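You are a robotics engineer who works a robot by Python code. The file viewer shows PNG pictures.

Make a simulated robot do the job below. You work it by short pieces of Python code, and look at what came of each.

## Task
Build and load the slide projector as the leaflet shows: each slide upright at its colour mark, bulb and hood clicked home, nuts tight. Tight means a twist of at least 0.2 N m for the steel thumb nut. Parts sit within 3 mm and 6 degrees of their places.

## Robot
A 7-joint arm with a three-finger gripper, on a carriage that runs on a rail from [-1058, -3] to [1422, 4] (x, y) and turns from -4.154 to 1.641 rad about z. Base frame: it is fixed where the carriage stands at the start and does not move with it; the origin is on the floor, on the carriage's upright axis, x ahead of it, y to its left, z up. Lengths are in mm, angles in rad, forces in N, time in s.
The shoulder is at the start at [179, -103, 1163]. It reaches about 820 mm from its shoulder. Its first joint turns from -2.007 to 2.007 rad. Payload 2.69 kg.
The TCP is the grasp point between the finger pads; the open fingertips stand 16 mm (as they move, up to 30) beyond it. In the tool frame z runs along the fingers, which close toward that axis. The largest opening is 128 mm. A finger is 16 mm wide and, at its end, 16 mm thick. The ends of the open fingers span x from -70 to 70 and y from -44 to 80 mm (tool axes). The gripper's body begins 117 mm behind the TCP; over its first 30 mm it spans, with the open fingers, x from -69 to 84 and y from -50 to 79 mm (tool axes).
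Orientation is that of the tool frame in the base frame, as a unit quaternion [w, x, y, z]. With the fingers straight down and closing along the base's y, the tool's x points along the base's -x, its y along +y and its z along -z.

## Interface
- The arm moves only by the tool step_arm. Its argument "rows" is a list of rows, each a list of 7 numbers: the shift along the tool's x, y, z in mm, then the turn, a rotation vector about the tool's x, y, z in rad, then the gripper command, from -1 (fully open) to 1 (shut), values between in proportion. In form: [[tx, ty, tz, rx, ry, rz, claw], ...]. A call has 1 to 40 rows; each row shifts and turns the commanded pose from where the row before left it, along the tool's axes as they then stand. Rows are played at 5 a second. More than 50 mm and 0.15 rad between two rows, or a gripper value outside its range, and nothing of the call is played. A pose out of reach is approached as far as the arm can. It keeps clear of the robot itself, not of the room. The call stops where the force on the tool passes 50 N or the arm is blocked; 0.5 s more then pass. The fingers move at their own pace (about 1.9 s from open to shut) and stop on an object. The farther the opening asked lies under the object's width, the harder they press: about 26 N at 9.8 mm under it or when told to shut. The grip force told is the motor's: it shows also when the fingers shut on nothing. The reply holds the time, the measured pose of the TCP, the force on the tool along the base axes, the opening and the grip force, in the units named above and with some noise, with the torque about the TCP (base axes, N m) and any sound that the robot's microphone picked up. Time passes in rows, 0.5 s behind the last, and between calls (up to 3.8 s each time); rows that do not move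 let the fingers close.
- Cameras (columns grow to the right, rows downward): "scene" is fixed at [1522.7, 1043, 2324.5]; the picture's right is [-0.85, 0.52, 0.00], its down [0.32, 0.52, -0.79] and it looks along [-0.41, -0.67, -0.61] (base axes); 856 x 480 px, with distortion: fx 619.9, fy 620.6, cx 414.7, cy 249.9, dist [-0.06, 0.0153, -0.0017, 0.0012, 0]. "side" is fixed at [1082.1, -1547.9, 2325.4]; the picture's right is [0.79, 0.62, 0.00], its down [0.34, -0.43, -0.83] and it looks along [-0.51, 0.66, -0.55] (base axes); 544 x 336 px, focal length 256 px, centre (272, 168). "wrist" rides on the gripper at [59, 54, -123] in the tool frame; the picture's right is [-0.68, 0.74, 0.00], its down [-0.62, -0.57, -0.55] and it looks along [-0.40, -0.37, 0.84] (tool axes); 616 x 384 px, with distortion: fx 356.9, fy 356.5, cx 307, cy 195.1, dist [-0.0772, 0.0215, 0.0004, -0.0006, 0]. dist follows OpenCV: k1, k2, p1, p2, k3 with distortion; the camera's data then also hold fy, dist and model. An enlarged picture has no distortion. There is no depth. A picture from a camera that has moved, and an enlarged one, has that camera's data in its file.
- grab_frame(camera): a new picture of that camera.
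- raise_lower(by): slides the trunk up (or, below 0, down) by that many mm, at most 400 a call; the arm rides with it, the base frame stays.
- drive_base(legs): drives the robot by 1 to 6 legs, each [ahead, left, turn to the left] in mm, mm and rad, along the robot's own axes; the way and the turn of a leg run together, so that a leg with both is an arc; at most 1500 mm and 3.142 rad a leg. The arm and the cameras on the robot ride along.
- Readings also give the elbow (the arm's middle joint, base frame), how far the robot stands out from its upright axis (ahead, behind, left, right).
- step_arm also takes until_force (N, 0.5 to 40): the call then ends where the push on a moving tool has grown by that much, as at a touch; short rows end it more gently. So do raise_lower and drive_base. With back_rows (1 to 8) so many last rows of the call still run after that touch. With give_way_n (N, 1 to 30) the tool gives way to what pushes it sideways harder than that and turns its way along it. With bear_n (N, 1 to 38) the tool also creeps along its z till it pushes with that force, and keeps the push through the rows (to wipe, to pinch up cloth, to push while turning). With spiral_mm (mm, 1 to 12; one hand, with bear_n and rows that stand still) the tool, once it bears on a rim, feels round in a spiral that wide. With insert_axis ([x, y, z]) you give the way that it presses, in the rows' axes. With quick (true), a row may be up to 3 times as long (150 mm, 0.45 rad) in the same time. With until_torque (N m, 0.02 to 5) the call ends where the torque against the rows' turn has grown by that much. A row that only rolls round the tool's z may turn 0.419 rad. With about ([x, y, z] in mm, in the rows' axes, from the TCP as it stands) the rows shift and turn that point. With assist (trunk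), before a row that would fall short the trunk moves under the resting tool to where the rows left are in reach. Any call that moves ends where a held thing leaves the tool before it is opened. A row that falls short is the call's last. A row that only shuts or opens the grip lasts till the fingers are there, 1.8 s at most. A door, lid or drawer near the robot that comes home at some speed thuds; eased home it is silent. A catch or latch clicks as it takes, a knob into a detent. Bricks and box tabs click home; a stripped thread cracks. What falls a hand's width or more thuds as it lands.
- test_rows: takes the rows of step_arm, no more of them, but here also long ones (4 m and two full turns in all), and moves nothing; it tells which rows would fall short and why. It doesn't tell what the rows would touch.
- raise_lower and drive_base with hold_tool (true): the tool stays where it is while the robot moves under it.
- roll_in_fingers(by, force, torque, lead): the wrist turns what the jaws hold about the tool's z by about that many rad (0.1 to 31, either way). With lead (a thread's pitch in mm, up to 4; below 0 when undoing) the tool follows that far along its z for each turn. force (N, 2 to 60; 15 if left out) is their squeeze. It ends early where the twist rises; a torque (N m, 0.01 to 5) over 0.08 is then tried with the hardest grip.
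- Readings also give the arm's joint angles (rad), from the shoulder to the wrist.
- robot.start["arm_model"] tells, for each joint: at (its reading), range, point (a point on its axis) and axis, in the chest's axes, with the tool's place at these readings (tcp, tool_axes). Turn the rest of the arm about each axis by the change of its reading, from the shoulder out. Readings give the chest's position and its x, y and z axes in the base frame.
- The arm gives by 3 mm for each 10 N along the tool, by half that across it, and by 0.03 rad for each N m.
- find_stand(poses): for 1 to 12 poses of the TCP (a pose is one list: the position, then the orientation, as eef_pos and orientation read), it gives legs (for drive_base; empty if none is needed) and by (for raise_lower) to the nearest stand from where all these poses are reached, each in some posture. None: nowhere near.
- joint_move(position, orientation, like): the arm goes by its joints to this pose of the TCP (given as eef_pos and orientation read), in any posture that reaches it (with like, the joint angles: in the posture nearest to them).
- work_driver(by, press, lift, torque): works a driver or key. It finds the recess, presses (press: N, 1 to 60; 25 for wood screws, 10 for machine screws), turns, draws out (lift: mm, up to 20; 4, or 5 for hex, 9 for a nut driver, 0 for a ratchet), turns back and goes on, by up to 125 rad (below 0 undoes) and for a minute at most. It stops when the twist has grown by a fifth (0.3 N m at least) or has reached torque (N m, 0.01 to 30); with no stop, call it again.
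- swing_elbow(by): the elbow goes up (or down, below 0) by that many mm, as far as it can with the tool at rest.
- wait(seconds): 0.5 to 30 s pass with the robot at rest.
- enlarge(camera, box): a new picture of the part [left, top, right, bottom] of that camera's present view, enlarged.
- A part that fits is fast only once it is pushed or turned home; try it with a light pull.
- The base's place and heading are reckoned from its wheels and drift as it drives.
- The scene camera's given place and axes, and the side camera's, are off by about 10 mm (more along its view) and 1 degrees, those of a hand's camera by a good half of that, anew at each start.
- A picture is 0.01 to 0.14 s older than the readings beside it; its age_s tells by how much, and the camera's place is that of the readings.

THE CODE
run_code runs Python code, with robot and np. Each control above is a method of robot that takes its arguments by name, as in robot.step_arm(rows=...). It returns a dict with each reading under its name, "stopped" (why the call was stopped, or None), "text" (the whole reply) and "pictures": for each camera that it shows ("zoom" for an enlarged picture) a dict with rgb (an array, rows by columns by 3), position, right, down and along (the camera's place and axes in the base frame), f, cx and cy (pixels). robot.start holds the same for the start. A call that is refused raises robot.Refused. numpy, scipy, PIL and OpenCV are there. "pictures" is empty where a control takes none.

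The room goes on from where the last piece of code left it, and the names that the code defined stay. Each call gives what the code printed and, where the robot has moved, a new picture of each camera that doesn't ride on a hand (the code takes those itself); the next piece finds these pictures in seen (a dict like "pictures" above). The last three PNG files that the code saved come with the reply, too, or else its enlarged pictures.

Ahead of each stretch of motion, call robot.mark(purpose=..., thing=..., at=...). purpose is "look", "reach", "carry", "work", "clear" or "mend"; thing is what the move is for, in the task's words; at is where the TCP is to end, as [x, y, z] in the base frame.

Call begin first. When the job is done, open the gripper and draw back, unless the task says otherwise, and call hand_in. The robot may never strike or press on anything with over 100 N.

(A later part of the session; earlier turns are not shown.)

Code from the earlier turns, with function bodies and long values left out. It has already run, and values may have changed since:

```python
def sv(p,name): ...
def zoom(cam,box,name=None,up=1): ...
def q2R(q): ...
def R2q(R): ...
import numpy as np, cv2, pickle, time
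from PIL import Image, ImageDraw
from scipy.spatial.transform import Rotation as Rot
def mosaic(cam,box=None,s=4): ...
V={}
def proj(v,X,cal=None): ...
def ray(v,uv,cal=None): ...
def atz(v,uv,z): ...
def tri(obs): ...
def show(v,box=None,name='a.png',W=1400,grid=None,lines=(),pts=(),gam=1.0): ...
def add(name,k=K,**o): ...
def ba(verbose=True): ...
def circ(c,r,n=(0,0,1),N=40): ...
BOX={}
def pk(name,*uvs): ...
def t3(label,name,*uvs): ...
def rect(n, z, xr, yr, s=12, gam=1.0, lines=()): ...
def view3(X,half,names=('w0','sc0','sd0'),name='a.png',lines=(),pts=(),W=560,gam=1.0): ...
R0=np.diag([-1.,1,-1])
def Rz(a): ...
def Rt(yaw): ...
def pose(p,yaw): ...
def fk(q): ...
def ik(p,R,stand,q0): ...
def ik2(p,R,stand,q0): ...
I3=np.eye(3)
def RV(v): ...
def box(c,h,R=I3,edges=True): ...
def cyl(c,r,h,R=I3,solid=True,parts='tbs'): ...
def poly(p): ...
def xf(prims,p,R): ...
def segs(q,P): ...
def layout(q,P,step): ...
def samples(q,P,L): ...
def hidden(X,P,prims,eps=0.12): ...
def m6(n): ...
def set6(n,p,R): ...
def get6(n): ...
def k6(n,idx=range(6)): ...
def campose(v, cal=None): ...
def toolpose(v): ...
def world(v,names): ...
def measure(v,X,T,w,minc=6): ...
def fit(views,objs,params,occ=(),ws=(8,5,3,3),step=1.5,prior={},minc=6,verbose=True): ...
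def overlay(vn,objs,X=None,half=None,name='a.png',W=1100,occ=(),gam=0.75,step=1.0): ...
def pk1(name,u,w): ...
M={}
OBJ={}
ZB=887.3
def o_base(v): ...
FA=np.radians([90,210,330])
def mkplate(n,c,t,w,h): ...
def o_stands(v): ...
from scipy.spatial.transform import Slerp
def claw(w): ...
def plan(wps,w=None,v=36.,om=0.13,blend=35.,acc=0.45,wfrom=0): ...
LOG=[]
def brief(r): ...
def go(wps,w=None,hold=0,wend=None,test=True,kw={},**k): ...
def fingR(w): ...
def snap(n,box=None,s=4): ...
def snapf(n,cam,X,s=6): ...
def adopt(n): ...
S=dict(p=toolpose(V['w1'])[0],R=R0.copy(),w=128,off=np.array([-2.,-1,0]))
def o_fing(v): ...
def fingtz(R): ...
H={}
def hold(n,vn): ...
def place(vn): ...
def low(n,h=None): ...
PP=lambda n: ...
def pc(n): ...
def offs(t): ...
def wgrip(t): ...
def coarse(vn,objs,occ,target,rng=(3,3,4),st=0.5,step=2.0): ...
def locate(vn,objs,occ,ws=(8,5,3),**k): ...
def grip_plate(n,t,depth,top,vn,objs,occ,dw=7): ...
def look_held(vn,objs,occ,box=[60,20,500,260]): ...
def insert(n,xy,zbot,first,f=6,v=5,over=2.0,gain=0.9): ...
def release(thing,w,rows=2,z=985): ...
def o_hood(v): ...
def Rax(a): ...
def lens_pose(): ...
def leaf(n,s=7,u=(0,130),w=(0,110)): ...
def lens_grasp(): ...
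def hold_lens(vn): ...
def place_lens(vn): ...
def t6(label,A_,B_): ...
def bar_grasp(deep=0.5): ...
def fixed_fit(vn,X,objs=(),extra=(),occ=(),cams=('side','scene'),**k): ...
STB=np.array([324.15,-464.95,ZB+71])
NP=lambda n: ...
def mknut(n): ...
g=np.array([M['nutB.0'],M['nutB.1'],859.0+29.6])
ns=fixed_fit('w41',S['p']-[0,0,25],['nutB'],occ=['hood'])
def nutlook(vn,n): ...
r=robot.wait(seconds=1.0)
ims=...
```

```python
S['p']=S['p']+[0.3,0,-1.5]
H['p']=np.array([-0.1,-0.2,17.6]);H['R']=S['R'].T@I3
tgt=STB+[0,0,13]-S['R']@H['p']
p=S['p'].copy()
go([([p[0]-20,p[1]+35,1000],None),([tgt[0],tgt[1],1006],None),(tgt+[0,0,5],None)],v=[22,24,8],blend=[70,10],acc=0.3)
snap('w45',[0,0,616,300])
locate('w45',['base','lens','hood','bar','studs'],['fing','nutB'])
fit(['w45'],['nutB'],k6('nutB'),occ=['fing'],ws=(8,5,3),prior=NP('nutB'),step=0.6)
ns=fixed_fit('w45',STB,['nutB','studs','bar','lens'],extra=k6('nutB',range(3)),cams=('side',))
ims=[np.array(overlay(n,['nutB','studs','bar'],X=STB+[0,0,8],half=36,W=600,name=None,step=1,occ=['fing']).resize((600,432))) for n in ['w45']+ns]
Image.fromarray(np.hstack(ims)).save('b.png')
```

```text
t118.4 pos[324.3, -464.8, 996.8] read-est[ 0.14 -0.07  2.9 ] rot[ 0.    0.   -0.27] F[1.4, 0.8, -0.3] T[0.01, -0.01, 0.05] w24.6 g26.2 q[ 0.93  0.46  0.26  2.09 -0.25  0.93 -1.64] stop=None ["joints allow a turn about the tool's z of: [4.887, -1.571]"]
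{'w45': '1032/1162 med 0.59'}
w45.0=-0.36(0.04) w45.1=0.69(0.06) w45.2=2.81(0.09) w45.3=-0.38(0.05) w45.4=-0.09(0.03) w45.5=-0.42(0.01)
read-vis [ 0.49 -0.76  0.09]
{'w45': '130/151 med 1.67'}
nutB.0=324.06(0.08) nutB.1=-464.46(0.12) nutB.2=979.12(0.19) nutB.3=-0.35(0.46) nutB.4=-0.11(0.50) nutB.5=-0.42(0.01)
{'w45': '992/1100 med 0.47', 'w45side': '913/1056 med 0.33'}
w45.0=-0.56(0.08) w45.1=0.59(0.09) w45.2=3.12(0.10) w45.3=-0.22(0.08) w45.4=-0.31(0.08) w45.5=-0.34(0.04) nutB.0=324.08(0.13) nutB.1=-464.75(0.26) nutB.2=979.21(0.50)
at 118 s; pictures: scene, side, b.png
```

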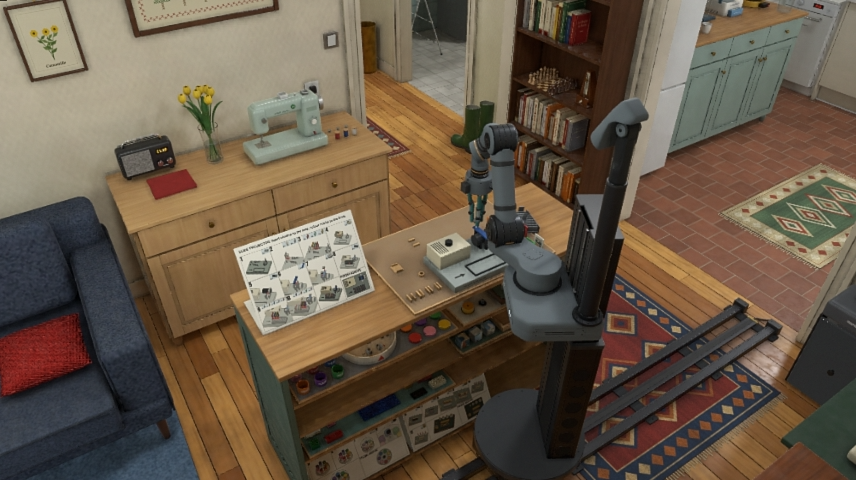

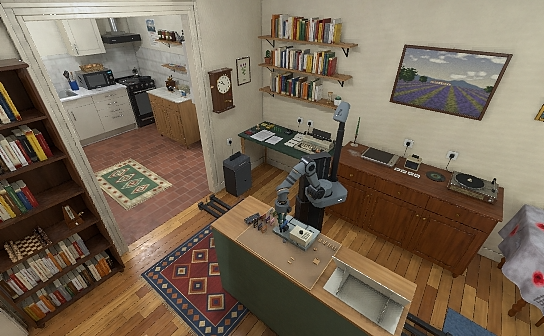

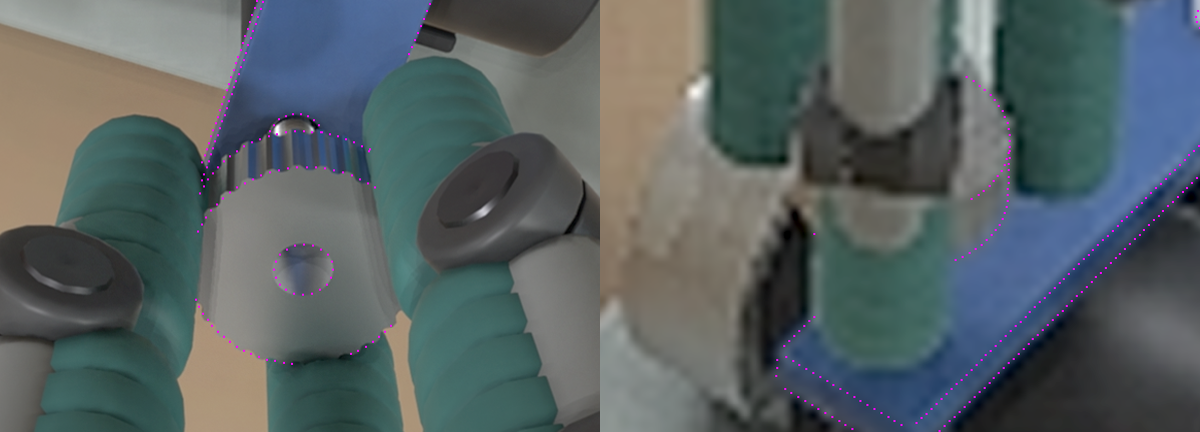

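```python
adopt('w45');hold('nutB','w45');p=S['p'].copy()
robot.mark(purpose='work',thing='thumb nut',at=[324.15,-464.95,976])
go([(p+[0.05,-0.3,-4],None),(p+[0.05,-0.3,-14],None)],v=[4,2],blend=1,test=False,kw=dict(until_force=4))
def nut_on(vn,n,st):
    snap(vn,[130,0,490,260]);locate(vn,['base','lens','bar'],['fing',n,'hood'],verbose='short')
    fit([vn],[n],k6(n),occ=['fing'],ws=(8,5,3),prior=NP(n),step=0.6)
    ns=fixed_fit(vn,st,[n,'studs','bar','lens'],extra=k6(n,range(3)),cams=('side',))
    ims=[np.array(overlay(m,[n,'studs','bar'],X=st+[0,0,5],half=36,W=550,name=None,step=1,occ=['fing']).resize((550,396))) for m in [vn]+ns]
    Image.fromarray(np.hstack(ims)).save('b.png');adopt(vn)
nut_on('w46','nutB',STB)
```

```text
tool at [ 323.6  -464.13  997.02] rot err [-0.22 -0.31 -0.34]
held at [-0.61 -0.28 17.81]
t120.0 pos[323.0, -466.7, 989.7] read-est[-1.  -1.5  0. ] rot[ 0.    0.   -0.27] F[0.9, 0.2, 1.0] T[0.03, 0.01, 0.0] w24.6 g26.0 q[ 0.93  0.46  0.27  2.09 -0.24  0.9  -1.64] stop=stopped in row 5: the force on the tool changed by as much as was asked; the commanded pose now lies on the row's line, as far along as the tool got ["joints allow a turn about the tool's z of: [4.887, -1.571]", "stopped in row 5: the force on the tool changed by as much as was asked; the commanded pose now lies on the row's line, as far along as the tool got"]
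{'w46': '551/588 med 0.50'}
read-vis [-0.5  -1.5   0.24]
{'w46': '117/151 med 1.11'}
nutB.0=323.93(0.08) nutB.1=-465.95(0.11) nutB.2=971.67(0.19) nutB.3=-0.38(0.45) nutB.4=-0.12(0.49) nutB.5=-0.41(0.01)
{'w46': '938/1030 med 0.46', 'w46side': '923/1048 med 0.35'}
w46.0=-0.54(0.07) w46.1=-0.03(0.08) w46.2=-0.26(0.09) w46.3=-0.19(0.08) w46.4=-0.39(0.08) w46.5=-0.33(0.04) nutB.0=323.90(0.12) nutB.1=-465.87(0.24) nutB.2=971.82(0.44)
tool at [ 323.46 -465.23  989.44] rot err [-0.19 -0.39 -0.33]
at 120 s; pictures: scene, side, b.png
```

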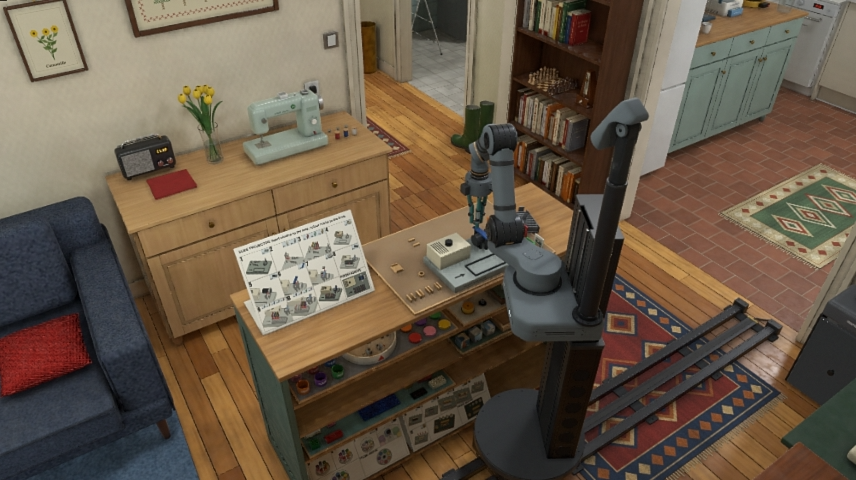

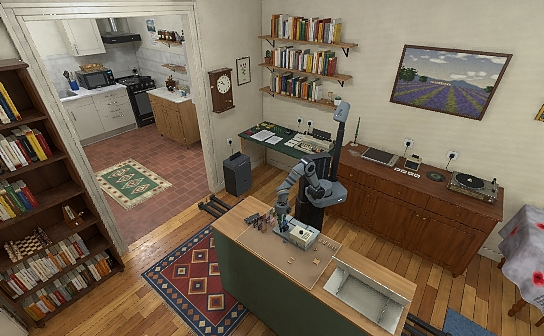

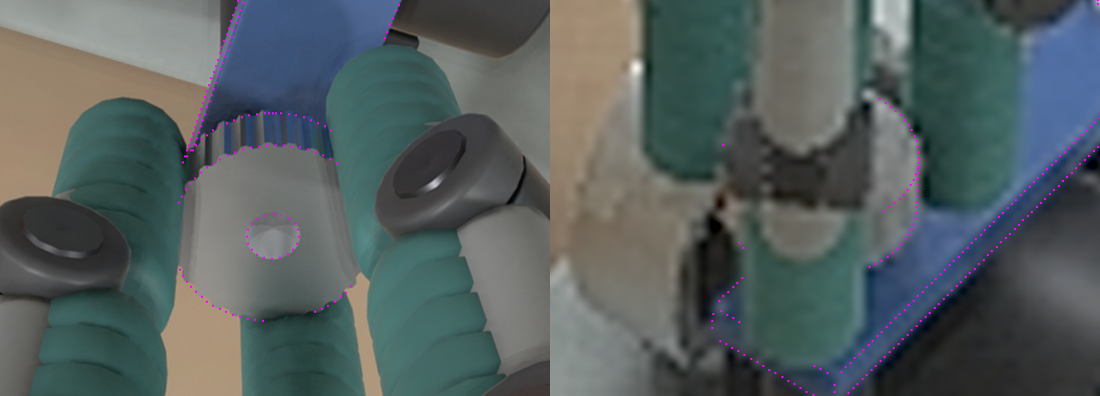

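```python
go([(S['p']+[0.2,0.8,0],None)],v=2,test=False)
def turn(ang,n,**kw):
    rows=[[0,0,0,0,0,ang/n,claw(S['w'])]]*n
    r=robot.step_arm(rows=rows,**kw);S['R']=S['R']@RV([0,0,ang])
    if r['stopped']: S['R']=q2R(r['orientation'])
    S['p']=np.array(r['eef_pos'])-S['off'];brief(r);return r
turn(np.pi,11,bear_n=4)
nut_on('w47','nutB',STB)
```

```text
t120.4 pos[323.0, -466.7, 989.7] read-est[-0.66 -2.27  0.26] rot[ 0.    0.   -0.27] F[0.3, -0.3, 0.0] T[0.03, -0.02, 0.03] w24.6 g26.4 q[ 0.93  0.46  0.27  2.09 -0.24  0.9  -1.64] stop=None ["joints allow a turn about the tool's z of: [4.887, -1.571]"]
t123.1 pos[322.8, -466.0, 979.1] read-est[-1.  -1.5  0. ] rot[-0.03 -0.11 -0.02] F[0.0, 0.5, 2.7] T[0.02, -0.01, 0.02] w24.6 g25.4 q[ 0.52  1.01  0.41  1.92 -0.25  0.95  1.34] stop=None ["joints allow a turn about the tool's z of: [1.745, -4.712]"]
{'w47': '344/362 med 0.69'}
read-vis [-1.25 -1.21  0.22]
{'w47': '131/151 med 1.43'}
nutB.0=323.99(0.07) nutB.1=-464.38(0.11) nutB.2=961.07(0.18) nutB.3=-0.56(0.53) nutB.4=-0.08(0.52) nutB.5=179.78(0.01)
{'w47': '362/418 med 0.52', 'w47side': '819/891 med 0.29'}
w47.0=0.32(0.12) w47.1=-0.65(0.17) w47.2=0.12(0.35) w47.3=-0.08(0.13) w47.4=-0.16(0.11) w47.5=-0.14(0.08) nutB.0=324.05(0.14) nutB.1=-464.70(0.30) nutB.2=961.32(0.57)
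tool at [ 324.12 -465.15  979.22] rot err [-0.08 -0.16 -0.14]
at 123 s; pictures: scene, side, b.png
```

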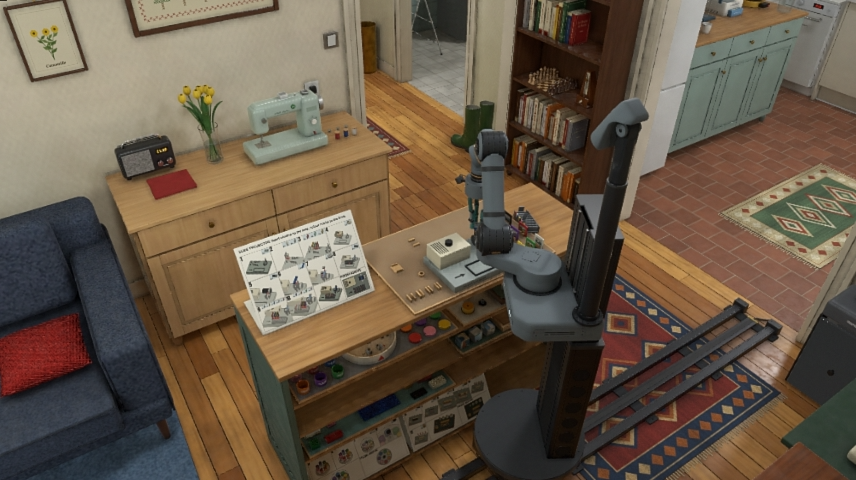

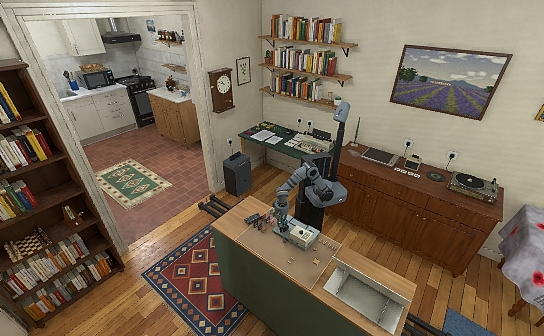

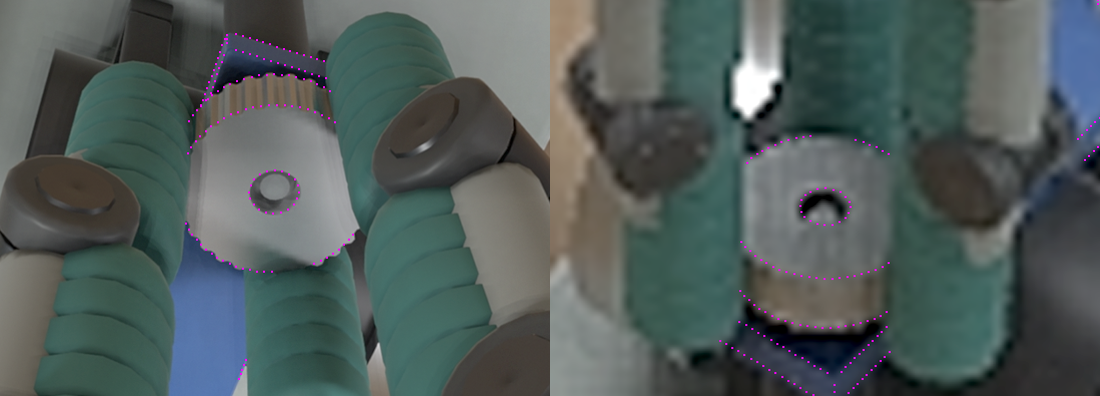

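```python
r=robot.roll_in_fingers(by=15,force=15,torque=0.3,lead=1.0);print(r['text'])
S['R']=q2R(r['orientation']);S['p']=np.array(r['eef_pos'])-S['off'];S['w']=r['grip_width'];brief(r);H.clear()
print('yaw',np.degrees(Rot.from_matrix(S['R']@R0.T).as_rotvec()))
def nut_free(vn,n,st):
    snap(vn,[130,0,490,260]);locate(vn,['base','lens','bar'],['fing',n,'hood'],verbose='short')
    z=fixed_fit(vn,st,['bar','lens'],occ=[n],cams=('side',),verbose='short')
    set6(n,np.array([st[0],st[1],959.5]),I3);print(coarse(vn,[n],['fing'],n,rng=(0,0,3),st=0.25,step=0.7))
    fit([vn]+z,[n],k6(n,range(3)),occ=['fing'],ws=(5,3),prior={n+'.0':.15,n+'.1':.15},step=0.6)
    ims=[np.array(overlay(m,[n,'studs','bar'],X=st+[0,0,0],half=36,W=550,name=None,step=1,occ=['fing']).resize((550,396))) for m in [vn]+z]
    Image.fromarray(np.hstack(ims)).save('b.png');adopt(vn)
nut_free('w48','nutB',STB)
```

```text
time: 178.2
eef_pos: [324.2, -466.2, 976.1]
orientation: [0.0, 0.997, 0.079, 0.008]
force: [0.6, 0.5, -0.6]
mean force: [-0.09, 0.06, 0.05]
ft_torque: [0.01, 0.0, 0.03]
grip_width: 36.9
grip_force: 0.0
joint angles: [0.51, 1.031, 0.429, 1.901, -0.239, 0.956, 0.634]
elbow: [414.5, -299.3, 1392.2]
trunk travel left (down, up): [-762.0, 228.0]
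robot x, y, heading: [357.2, 0.2, -0.546]
stands out: [1149.0, 1454.0, 766.0, 951.0]
chest position: [360.5, -0.0, 1145.0]
chest axes: [[0.8554, -0.518, 0.0], [0.518, 0.8554, 0.0], [0.0, 0.0, 1.0]]
fingers rolled: 14.992
strokes: 6
t178.2 pos[324.2, -466.2, 976.1] read-est[-1.  -1.5  0. ] rot[0. 0. 0.] F[0.6, 0.5, -0.6] T[0.01, 0.0, 0.03] w36.9 g0.0 q[ 0.51  1.03  0.43  1.9  -0.24  0.96  0.63] stop=None ['mean force: [-0.09, 0.06, 0.05]', 'fingers rolled: 14.992', 'strokes: 6']
yaw [   1.37   -0.   -170.93]
{'w48': '601/785 med 0.83'}
read-vis [ 0.62 -1.4   0.13]
{'w48': '537/738 med 0.81', 'w48side': '709/762 med 0.40'}
(array([0.  , 0.  , 0.25]), np.float64(8.280683933093208))
{'w48': '238/256 med 1.32', 'w48side': '158/167 med 0.24'}
nutB.0=324.07(0.10) nutB.1=-465.11(0.06) nutB.2=959.67(0.21)
tool at [ 323.54 -465.18  976.29] rot err [ 0.14 -0.2  -0.2 ]
at 178 s; pictures: scene, side, b.png
```

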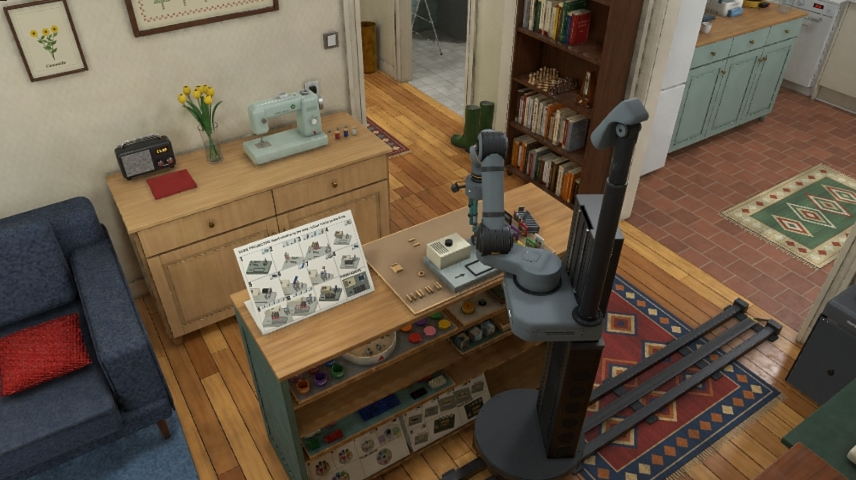

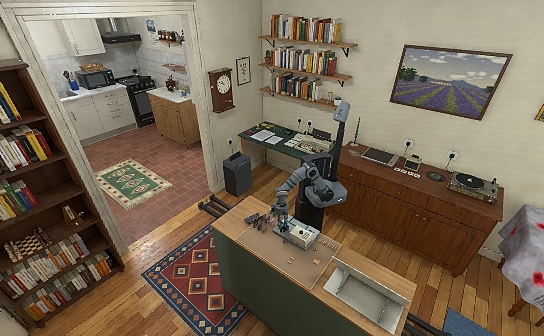

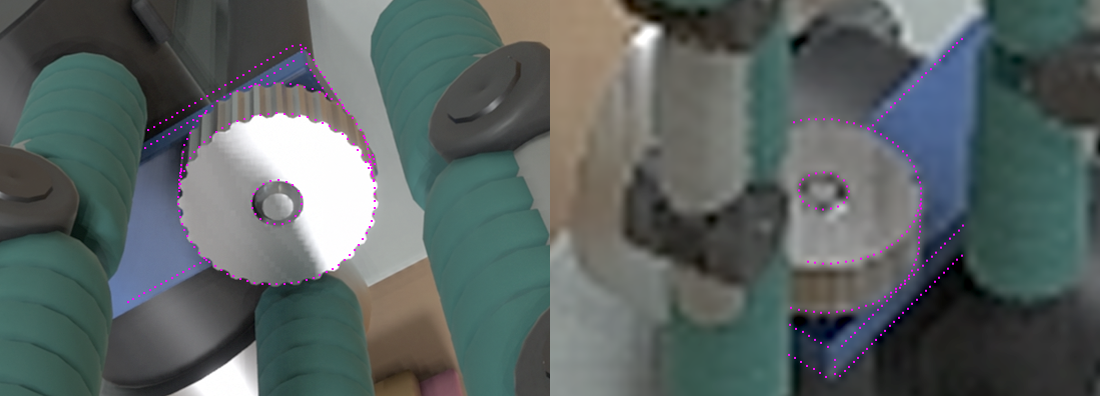

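```python
yaw=np.degrees(Rot.from_matrix(S['R']@R0.T).as_rotvec())[2]
go([([324.15,-464.95,S['p'][2]+2.5],yaw)],v=3,test=False)
r=robot.roll_in_fingers(by=15,force=15,torque=0.3,lead=1.0);print(r['text'])
S['R']=q2R(r['orientation']);S['p']=np.array(r['eef_pos'])-S['off'];S['w']=r['grip_width'];brief(r)
print('yaw',np.degrees(Rot.from_matrix(S['R']@R0.T).as_rotvec()))
nut_free('w49','nutB',STB)
```

```text
t179.2 pos[324.4, -467.1, 979.3] read-est[ 0.25 -2.15  0.51] rot[ 0.08  0.47 -0.01] F[0.4, -0.3, -0.2] T[-0.03, 0.0, -0.01] w36.9 g0.0 q[ 0.5   1.03  0.42  1.9  -0.26  0.96  0.67] stop=None ["joints allow a turn about the tool's z of: [2.443, -4.014]"]
time: 203.0
eef_pos: [323.0, -465.8, 978.0]
orientation: [0.002, 0.998, 0.059, -0.005]
force: [0.5, -0.3, 0.9]
mean force: [-0.11, -0.03, -0.04]
ft_torque: [0.01, 0.0, -0.04]
grip_width: 36.9
grip_force: 0.0
joint angles: [0.475, 1.059, 0.424, 1.897, -0.258, 0.946, 0.698]
elbow: [422.0, -294.9, 1392.6]
trunk travel left (down, up): [-762.0, 228.0]
robot x, y, heading: [357.2, 0.2, -0.546]
stands out: [1149.0, 1454.0, 766.0, 951.0]
chest position: [360.5, -0.0, 1145.0]
chest axes: [[0.8554, -0.518, 0.0], [0.518, 0.8554, 0.0], [0.0, 0.0, 1.0]]
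fingers rolled: 3.176
strokes: 4
stopped: the twist at the wrist rose to the torque asked for
t203.0 pos[323.0, -465.8, 978.0] read-est[-1.  -1.5  0. ] rot[0. 0. 0.] F[0.5, -0.3, 0.9] T[0.01, 0.0, -0.04] w36.9 g0.0 q[ 0.47  1.06  0.42  1.9  -0.26  0.95  0.7 ] stop=the twist at the wrist rose to the torque asked for ['mean force: [-0.11, -0.03, -0.04]', 'fingers rolled: 3.176', 'strokes: 4', 'stopped: the twist at the wrist rose to the torque asked for']
yaw [  -0.87   -0.35 -173.23]
{'w49': '602/784 med 0.82'}
read-vis [-1.15 -1.11 -0.35]
{'w49': '539/731 med 0.83', 'w49side': '706/755 med 0.39'}
(array([ 0.  ,  0.  , -0.25]), np.float64(8.610054380278617))
{'w49': '244/257 med 1.36', 'w49side': '156/167 med 0.29'}
nutB.0=324.06(0.10) nutB.1=-465.13(0.07) nutB.2=959.21(0.21)
tool at [ 324.06 -464.98  978.63] rot err [ 0.11 -0.38 -0.15]
at 203 s; pictures: scene, side, b.png
```

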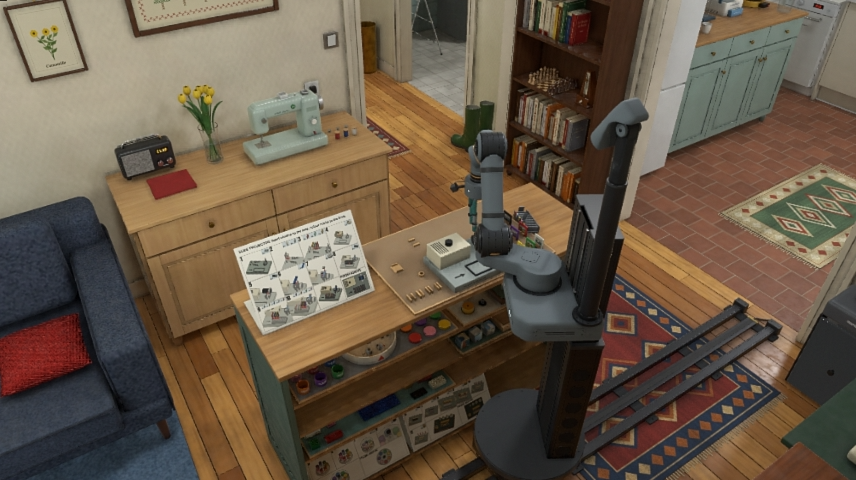

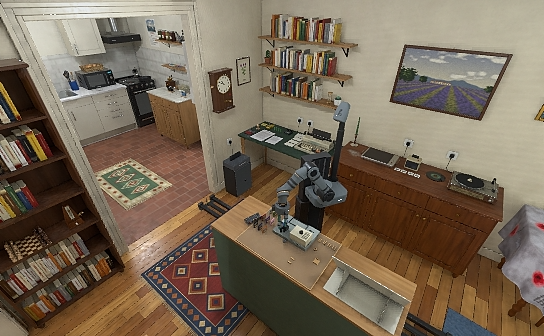

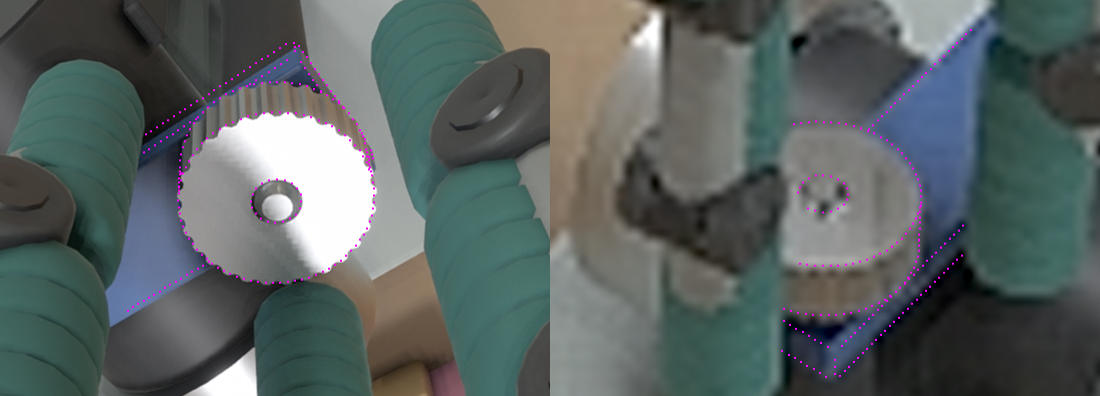

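```python
snapf('sd_12','side',[380,-520,870])
show('sd_12',None,'c.png',900)
X=atz(V['sd_11'],pk('a.png',(848,239))['sd_11'],870.3) if BOX['a.png'][1][0]=='sd_11' else None;print(X)
RX=RV([np.pi,0,0]);M.update(colr=6.7)
OBJ['nutU']=lambda v: xf([cyl([0,0,0],M['nutr'],9,parts='tsb'),cyl([0,0,9],M['colr'],4,parts='tsb')],m6('nutU')[:3],I3)
set6('nutU',np.array([X[0],X[1],857.3]),I3)
OBJ['slab']=lambda v:[box([M['slx'],M['sly'],ZB-15],[M['sllx'],M['slly'],15])]
M.update(slx=401.,sly=-383.,sllx=144.,slly=103.)
fit(['w0','sc0','sd0','w8','w2'],['slab'],['slx','sly','sllx','slly'],occ=['fing'],ws=(14,8,5),step=4)
fit(['sd_12','sd_11','w40'],['nutU'],k6('nutU',[0,1])+['colr'],occ=['fing','slab'],ws=(8,5,3),step=0.7)
print('rear wall y',M['sly']-M['slly'])
ims=[np.array(overlay(m,['nutU','slab'],X=m6('nutU')[:3]+[0,0,8],half=30,W=500,name=None,step=1,occ=['fing']).resize((500,360))) for m in ['w40','sd_12']]
Image.fromarray(np.hstack(ims)).save('b.png')
q0=np.array(S['last']['joint angles']);stand=(357.2,np.degrees(-0.546),-38)
def follow(poses,q):
    p0,Ra=S['p'],S['R']
    for p,R in poses:
        sl=Slerp([0,1],Rot.from_matrix([Ra,R]))
        for t in np.linspace(0,1,7)[1:]: q,e=ik2(p0+(np.array(p)-p0)*t,sl(t).as_matrix(),stand,q)
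        p0,Ra=np.array(p,float),R;t_,_,pts=fk(q);C=Rz(stand[1])
        print(np.array(p),q,round(e,1),'elbow,J5,J6,J7',[np.round(C@x+[stand[0],0,1183.3+stand[2]]) for x in pts[3:]])
def lean(az,th):
    # hand's body toward azimuth az, leaning th degrees; the tool's +y finger is then uppermost
    ax=np.array([-np.sin(np.radians(az)),np.cos(np.radians(az)),0]);return RV(ax*np.radians(th))@Rt(az+90-360)
pk_=([385,-514,888],Rt(-180))
print('pointing -y');follow([pk_,([600,-580,905],lean(90,25)),([620,-600,890],lean(90,76))],q0)
print('pointing -x');follow([pk_,([320,-590,905],lean(45,25)),([290,-600,890],lean(5,76))],q0)
```

```text
[ 383.36 -500.4   870.3 ]
{'w0': '278/283 med 0.50', 'sc0': '177/387 med 0.99', 'sd0': '321/387 med 1.40', 'w8': '33/79 med 0.15', 'w2': '33/135 med 3.52'}
slx=403.33(0.07) sly=-382.24(0.04) sllx=143.82(0.07) slly=103.23(0.04)
{'sd_12': '281/300 med 0.23', 'sd_11': '283/300 med 0.21', 'w40': '57/57 med 0.71'}
nutU.0=383.27(0.10) nutU.1=-500.69(0.14) colr=7.20(0.13)
rear wall y -485.476339422573
pointing -y
[ 385 -514  888] [ 0.35  1.    0.72  1.8  -0.19  0.72  1.06] 0.0 elbow,J5,J6,J7 [array([ 437., -359., 1337.]), array([ 414., -427., 1297.]), array([ 385., -514., 1168.]), array([ 385., -514., 1098.])]
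[ 600 -580  905] [-0.28  1.2   0.77  1.74 -0.28  0.23  1.83] 0.0 elbow,J5,J6,J7 [array([ 583., -297., 1327.]), array([ 590., -369., 1287.]), array([ 600., -462., 1159.]), array([ 600., -491., 1095.])]
[ 620 -600  890] [-0.99  1.82  1.33  1.6   0.57 -1.32  1.9 ] 0.0 elbow,J5,J6,J7 [array([ 604., -247., 1178.]), array([ 614., -296., 1113.]), array([ 620., -328.,  958.]), array([ 620., -396.,  941.])]
pointing -x
[ 385 -514  888] [ 0.35  1.    0.72  1.8  -0.19  0.72  1.06] 0.0 elbow,J5,J6,J7 [array([ 437., -359., 1337.]), array([ 414., -427., 1297.]), array([ 385., -514., 1168.]), array([ 385., -514., 1098.])]
[ 320 -590  905] [-0.04  1.41  0.86  1.54 -0.61  0.45  2.33] 0.0 elbow,J5,J6,J7 [array([ 465., -333., 1307.]), array([ 440., -405., 1276.]), array([ 404., -506., 1159.]), array([ 383., -527., 1095.])]
[ 290 -600  890] [-0.17  1.18  1.91  0.06 -1.89  1.69  3.  ] 0.0 elbow,J5,J6,J7 [array([ 558., -348., 1016.]), array([ 559., -430., 1019.]), array([ 561., -576.,  958.]), array([ 493., -582.,  941.])]
at 203 s; pictures: c.png, b.png
```

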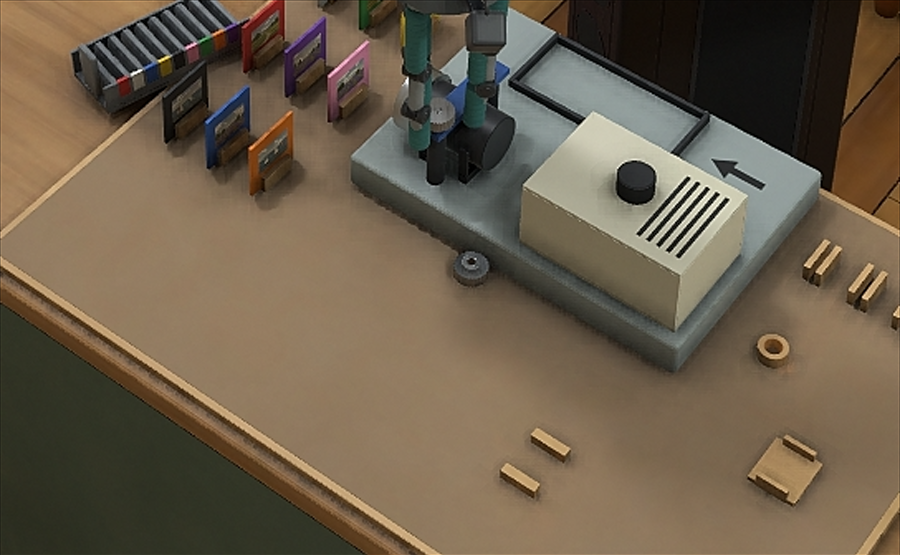

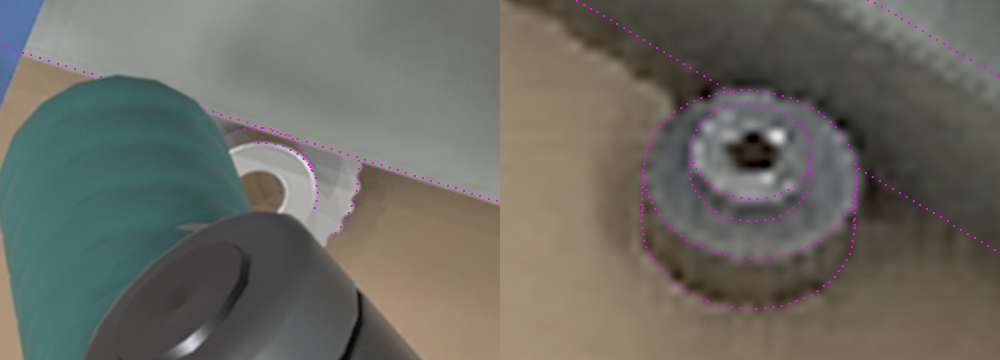

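```python
def rows_to(poses):
    p,R=S['p'],S['R'];rows=[]
    for x,Rn in poses:
        x=np.array(x,float);rows.append([float(a) for a in np.r_[R.T@(x-p),Rot.from_matrix(R.T@Rn).as_rotvec(),0.4]]);p,R=x,Rn
    return rows
pk_=([383,-513,888],Rt(-180))
for nm,seq in [('az60',[([500,-600,910],lean(75,20)),([575,-620,890],lean(60,76))]),('az75',[([520,-600,910],lean(80,20)),([590,-620,890],lean(75,76))]),('az90',[([520,-600,910],lean(90,20)),([610,-620,890],lean(90,76))]),('az180',[([520,-580,910],lean(140,20)),([620,-575,890],lean(180,76))])]:
    print(nm);follow([pk_]+seq,q0)
    print(robot.test_rows(rows=rows_to([([324,-465,1000],Rt(-180)),pk_]+seq+[([590,-610,900],Rt(-180))]))['text'])
```

```text
az60
[ 383 -513  888] [ 0.35  1.    0.72  1.8  -0.19  0.72  1.05] 0.0 elbow,J5,J6,J7 [array([ 436., -358., 1338.]), array([ 413., -426., 1297.]), array([ 383., -513., 1168.]), array([ 383., -513., 1098.])]
[ 500 -600  910] [-0.03  1.1   0.76  1.69 -0.31  0.42  1.86] 0.0 elbow,J5,J6,J7 [array([ 534., -331., 1330.]), array([ 530., -406., 1295.]), array([ 525., -507., 1173.]), array([ 519., -531., 1107.])]
[ 575 -620  890] [-1.24  1.88  1.87  0.03 -1.72  1.03  3.  ] 25.5 elbow,J5,J6,J7 [array([ 628., -176., 1028.]), array([ 659., -252., 1036.]), array([ 715., -391.,  985.]), array([ 680., -448.,  964.])]
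would fall short: row 4 (row 4: joint 4, 7 at its end (1 is at the shoulder); short by 8.0 mm and 0.105 rad; another posture of the arm reaches the last pose; with assist the robot looks for a place from which the rows are in reach)
az75
[ 383 -513  888] [ 0.35  1.    0.72  1.8  -0.19  0.72  1.05] 0.0 elbow,J5,J6,J7 [array([ 436., -358., 1338.]), array([ 413., -426., 1297.]), array([ 383., -513., 1168.]), array([ 383., -513., 1098.])]
[ 520 -600  910] [-0.03  1.07  0.75  1.7  -0.26  0.4   1.76] 0.0 elbow,J5,J6,J7 [array([ 540., -331., 1331.]), array([ 539., -405., 1296.]), array([ 537., -506., 1173.]), array([ 532., -529., 1107.])]
[ 590 -620  890] [-1.57  2.24  1.85  0.03 -1.62  0.69  3.  ] 30.8 elbow,J5,J6,J7 [array([ 582., -147., 1032.]), array([ 611., -223., 1042.]), array([ 663., -365.,  993.]), array([ 645., -428.,  970.])]
would fall short: row 4 (row 4: joint 2, 7 at its end (1 is at the shoulder); short by 21.0 mm and 0.297 rad; another posture of the arm reaches the last pose; with assist the robot looks for a place from which the rows are in reach)
az90
[ 383 -513  888] [ 0.35  1.    0.72  1.8  -0.19  0.72  1.05] 0.0 elbow,J5,J6,J7 [array([ 436., -358., 1338.]), array([ 413., -426., 1297.]), array([ 383., -513., 1168.]), array([ 383., -513., 1098.])]
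[ 520 -600  910] [ 0.05  1.02  0.72  1.77 -0.03  0.35  1.39] 0.0 elbow,J5,J6,J7 [array([ 528., -336., 1338.]), array([ 524., -409., 1299.]), array([ 520., -504., 1173.]), array([ 520., -528., 1107.])]
[ 610 -620  890] [-0.77  1.66  1.32  1.68  0.54 -1.4   1.95] 0.0 elbow,J5,J6,J7 [array([ 601., -280., 1183.]), array([ 607., -326., 1115.]), array([ 610., -348.,  958.]), array([ 610., -416.,  941.])]
would fall short: row 5 (row 5: joint 5 at its end (1 is at the shoulder); short by 5.0 mm and 0.297 rad; another posture of the arm reaches the last pose; with assist the robot looks for a place from which the rows are in reach)
az180
[ 383 -513  888] [ 0.35  1.    0.72  1.8  -0.19  0.72  1.05] 0.0 elbow,J5,J6,J7 [array([ 436., -358., 1338.]), array([ 413., -426., 1297.]), array([ 383., -513., 1168.]), array([ 383., -513., 1098.])]
[ 520 -580  910] [ 0.23  0.99  0.72  1.77  0.44  0.65 -0.16] 0.0 elbow,J5,J6,J7 [array([ 479., -353., 1338.]), array([ 465., -425., 1300.]), array([ 447., -518., 1173.]), array([ 465., -534., 1107.])]
[ 620 -575  890] [ 0.53  0.82  1.44  1.22  0.61  1.81 -1.68] 0.0 elbow,J5,J6,J7 [array([ 392., -443., 1148.]), array([ 371., -506., 1098.]), array([ 348., -575.,  958.]), array([ 416., -575.,  941.])]
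every row is in reach
at 203 s; pictures: scene, side
```

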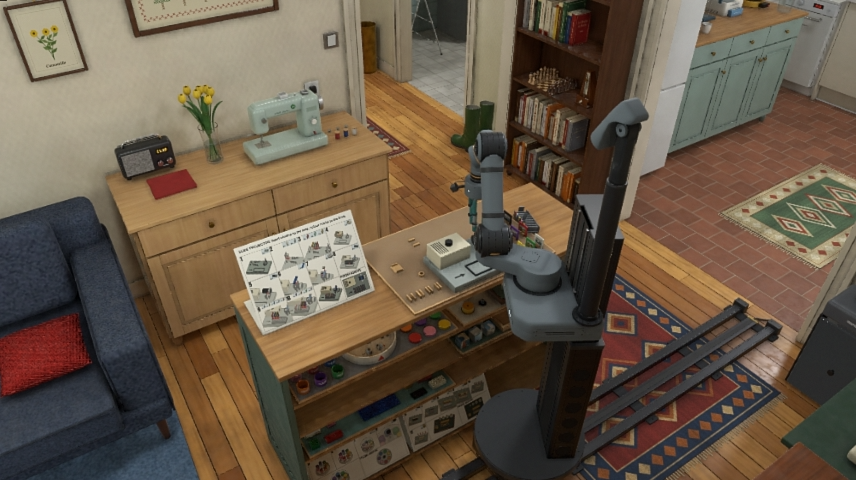

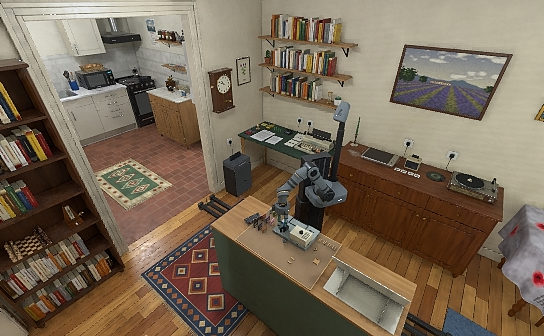

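```python
M.update(kz=33.,ke=5.,kr_=8.,kl=9.)
def o_kn(v):
    if v['cam']!='wrist': v=V[v['link']]
    n=v['name'];L=[]
    for i,a in enumerate(FA):
        e=np.array([np.cos(a),np.sin(a),0]);tg=np.array([-e[1],e[0],0]);tip=M[n+'_R']*e+[0,0,M[n+'_tz']]
        L.append(cyl(tip-[0,0,M['kz']]+e*M['ke']-tg*M['kl'],M['kr_'],2*M['kl'],np.c_[e,np.cross(tg,e),tg]))
        L.append(cyl(tip-[0,0,70],7.8,70,parts=''))
    return xf(L,*toolpose(v))
OBJ['kn']=o_kn
fit(['w41','w41side','w41scene','w38side','w38scene'],['kn'],['kz','ke','kr_','kl'],ws=(10,6,4),step=1)
ims=[np.array(overlay(m,['kn'],X=V['w41']['T'][0]-[0,0,5],half=50,W=540,name=None,step=1).resize((540,389))) for m in ['w41','w41side','w41scene']]
Image.fromarray(np.hstack(ims)).save('b.png')
rect('sd_12',857.3,[300,440],[-530,-460],7,0.7).save('a.png')
```

```text
{'w41': '67/241 med 1.23', 'w41side': '156/238 med 0.62', 'w41scene': '104/233 med 0.68', 'w38side': '154/237 med 0.52', 'w38scene': '102/234 med 0.87'}
kz=33.94(0.21) ke=5.19(0.12) kr_=8.45(0.12) kl=9.19(0.05)
at 203 s; pictures: b.png, a.png
```

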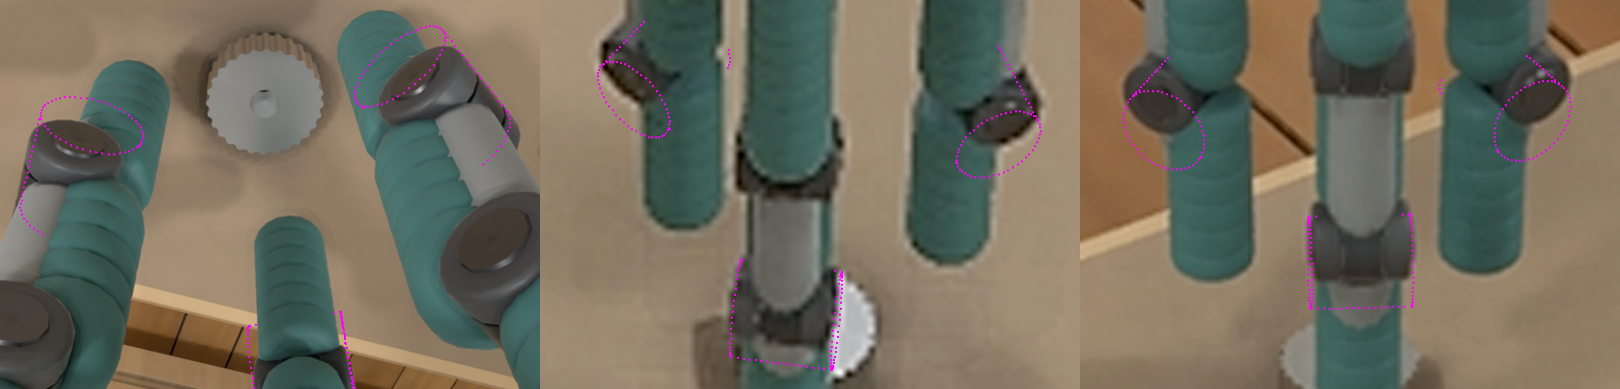

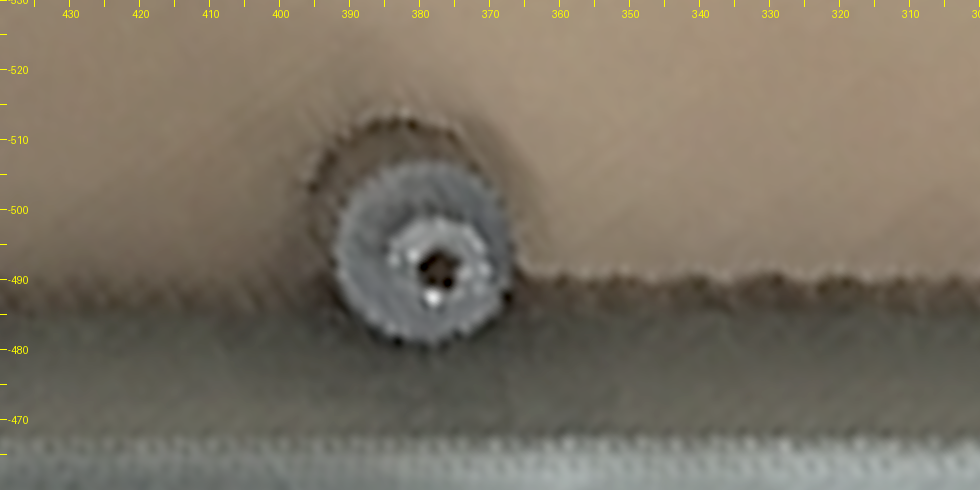

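```python
M.update(kz=40.,kr_=7.,ke=5.5)
g=np.array([M['nutU.0'],M['nutU.1']-12.2,858.4+29.8])
robot.mark(purpose='mend',thing='thumb nut',at=list(g))
p=S['p'].copy()
go([([p[0],p[1],1006],None),([g[0],g[1]-2,1002],Rt(-180)),(g+[0,-1,16],None)],w=41,wfrom=20,v=[20,28,28],blend=[12,22])
snap('w50',[0,0,616,300]);locate('w50',['nutU','hood','lens','base'],['fing','slab','bar','nutB'])
ns=fixed_fit('w50',S['p']-[0,0,25],['nutU','hood','lens'],occ=['slab'],cams=('side',))
ims=[np.array(overlay(n,['nutU','fing','slab'],X=S['p']-[0,0,35],half=50,W=600,name=None,step=2).resize((600,432))) for n in ['w50']+ns]
Image.fromarray(np.hstack(ims)).save('b.png')
```

```text
t205.2 pos[383.8, -516.4, 902.8] read-est[ 0.53 -2.51 -1.4 ] rot[0.11 0.   0.23] F[0.1, -0.7, -0.9] T[-0.02, -0.03, 0.02] w41.1 g0.1 q[ 0.37  0.99  0.69  1.78 -0.2   0.78  1.03] stop=None ["joints allow a turn about the tool's z of: [2.094, -4.363]"]
{'w50': '257/313 med 0.32'}
w50.0=0.52(0.14) w50.1=-1.19(0.13) w50.2=-2.02(0.13) w50.3=-0.12(0.11) w50.4=0.05(0.11) w50.5=-0.04(0.07)
read-vis [ 0.   -1.32  0.62]
{'w50': '542/600 med 0.32', 'w50side': '1749/2218 med 0.18'}
w50.0=0.61(0.14) w50.1=-1.27(0.17) w50.2=-1.95(0.18) w50.3=-0.06(0.13) w50.4=0.05(0.11) w50.5=-0.05(0.07)
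at 205 s; pictures: scene, side, b.png
```

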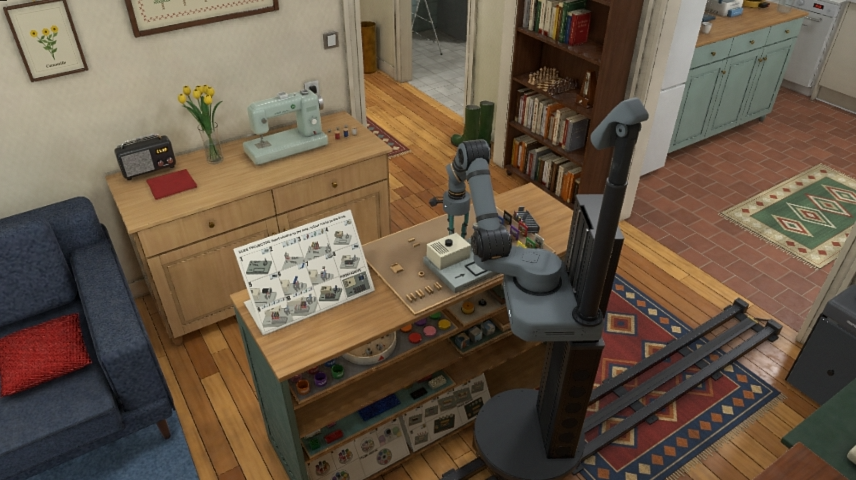

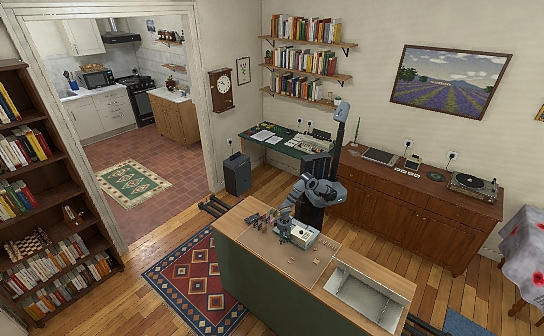

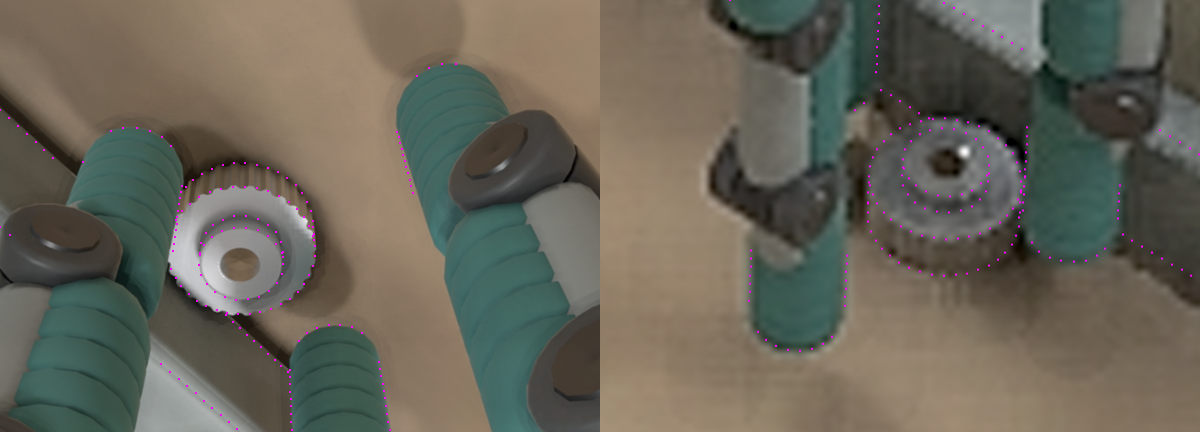

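```python
adopt('w50')
g=np.array([M['nutU.0'],M['nutU.1']-12.0,858.3+30.0])
go([(g+[0,0,7],None),(g,None)],v=[6,5],blend=3,test=False,kw=dict(until_force=4))
snap('w51',[100,0,500,260]);locate('w51',['nutU'],['fing','slab'])
ns=fixed_fit('w51',S['p']-[0,0,25],['nutU','hood','lens'],occ=['slab'],cams=('side',))
adopt('w51');print('off',S['p']-g)
ims=[np.array(overlay(n,['nutU','fing'],X=S['p']-[0,0,25],half=45,W=500,name=None,step=2).resize((500,360))) for n in ['w51']+ns]
Image.fromarray(np.hstack(ims)).save('b.png')
```

```text
tool at [ 383.88 -515.16  902.25] rot err [-0.06  0.05 -0.05]
t206.5 pos[381.6, -513.2, 890.0] read-est[-1.67 -0.51  1.7 ] rot[0.   0.   0.23] F[-0.2, 0.1, 0.3] T[-0.01, -0.02, -0.01] w41.1 g0.0 q[ 0.36  1.01  0.72  1.79 -0.19  0.73  1.04] stop=None ["joints allow a turn about the tool's z of: [2.094, -4.363]"]
{'w51': '118/134 med 1.45'}
w51.0=0.44(0.26) w51.1=-0.44(0.23) w51.2=3.63(0.55) w51.3=-0.29(0.17) w51.4=-0.13(0.17) w51.5=0.09(0.17)
read-vis [-2.11 -0.08 -1.93]
{'w51': '435/480 med 0.74', 'w51side': '1758/2227 med 0.18'}
w51.0=-0.00(0.16) w51.1=-0.10(0.15) w51.2=2.62(0.30) w51.3=-0.29(0.16) w51.4=0.00(0.14) w51.5=-0.04(0.11)
tool at [ 383.27 -512.79  890.92] rot err [-0.29  0.   -0.04]
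off [-0.   -0.1   2.62]
at 207 s; pictures: scene, side, b.png
```

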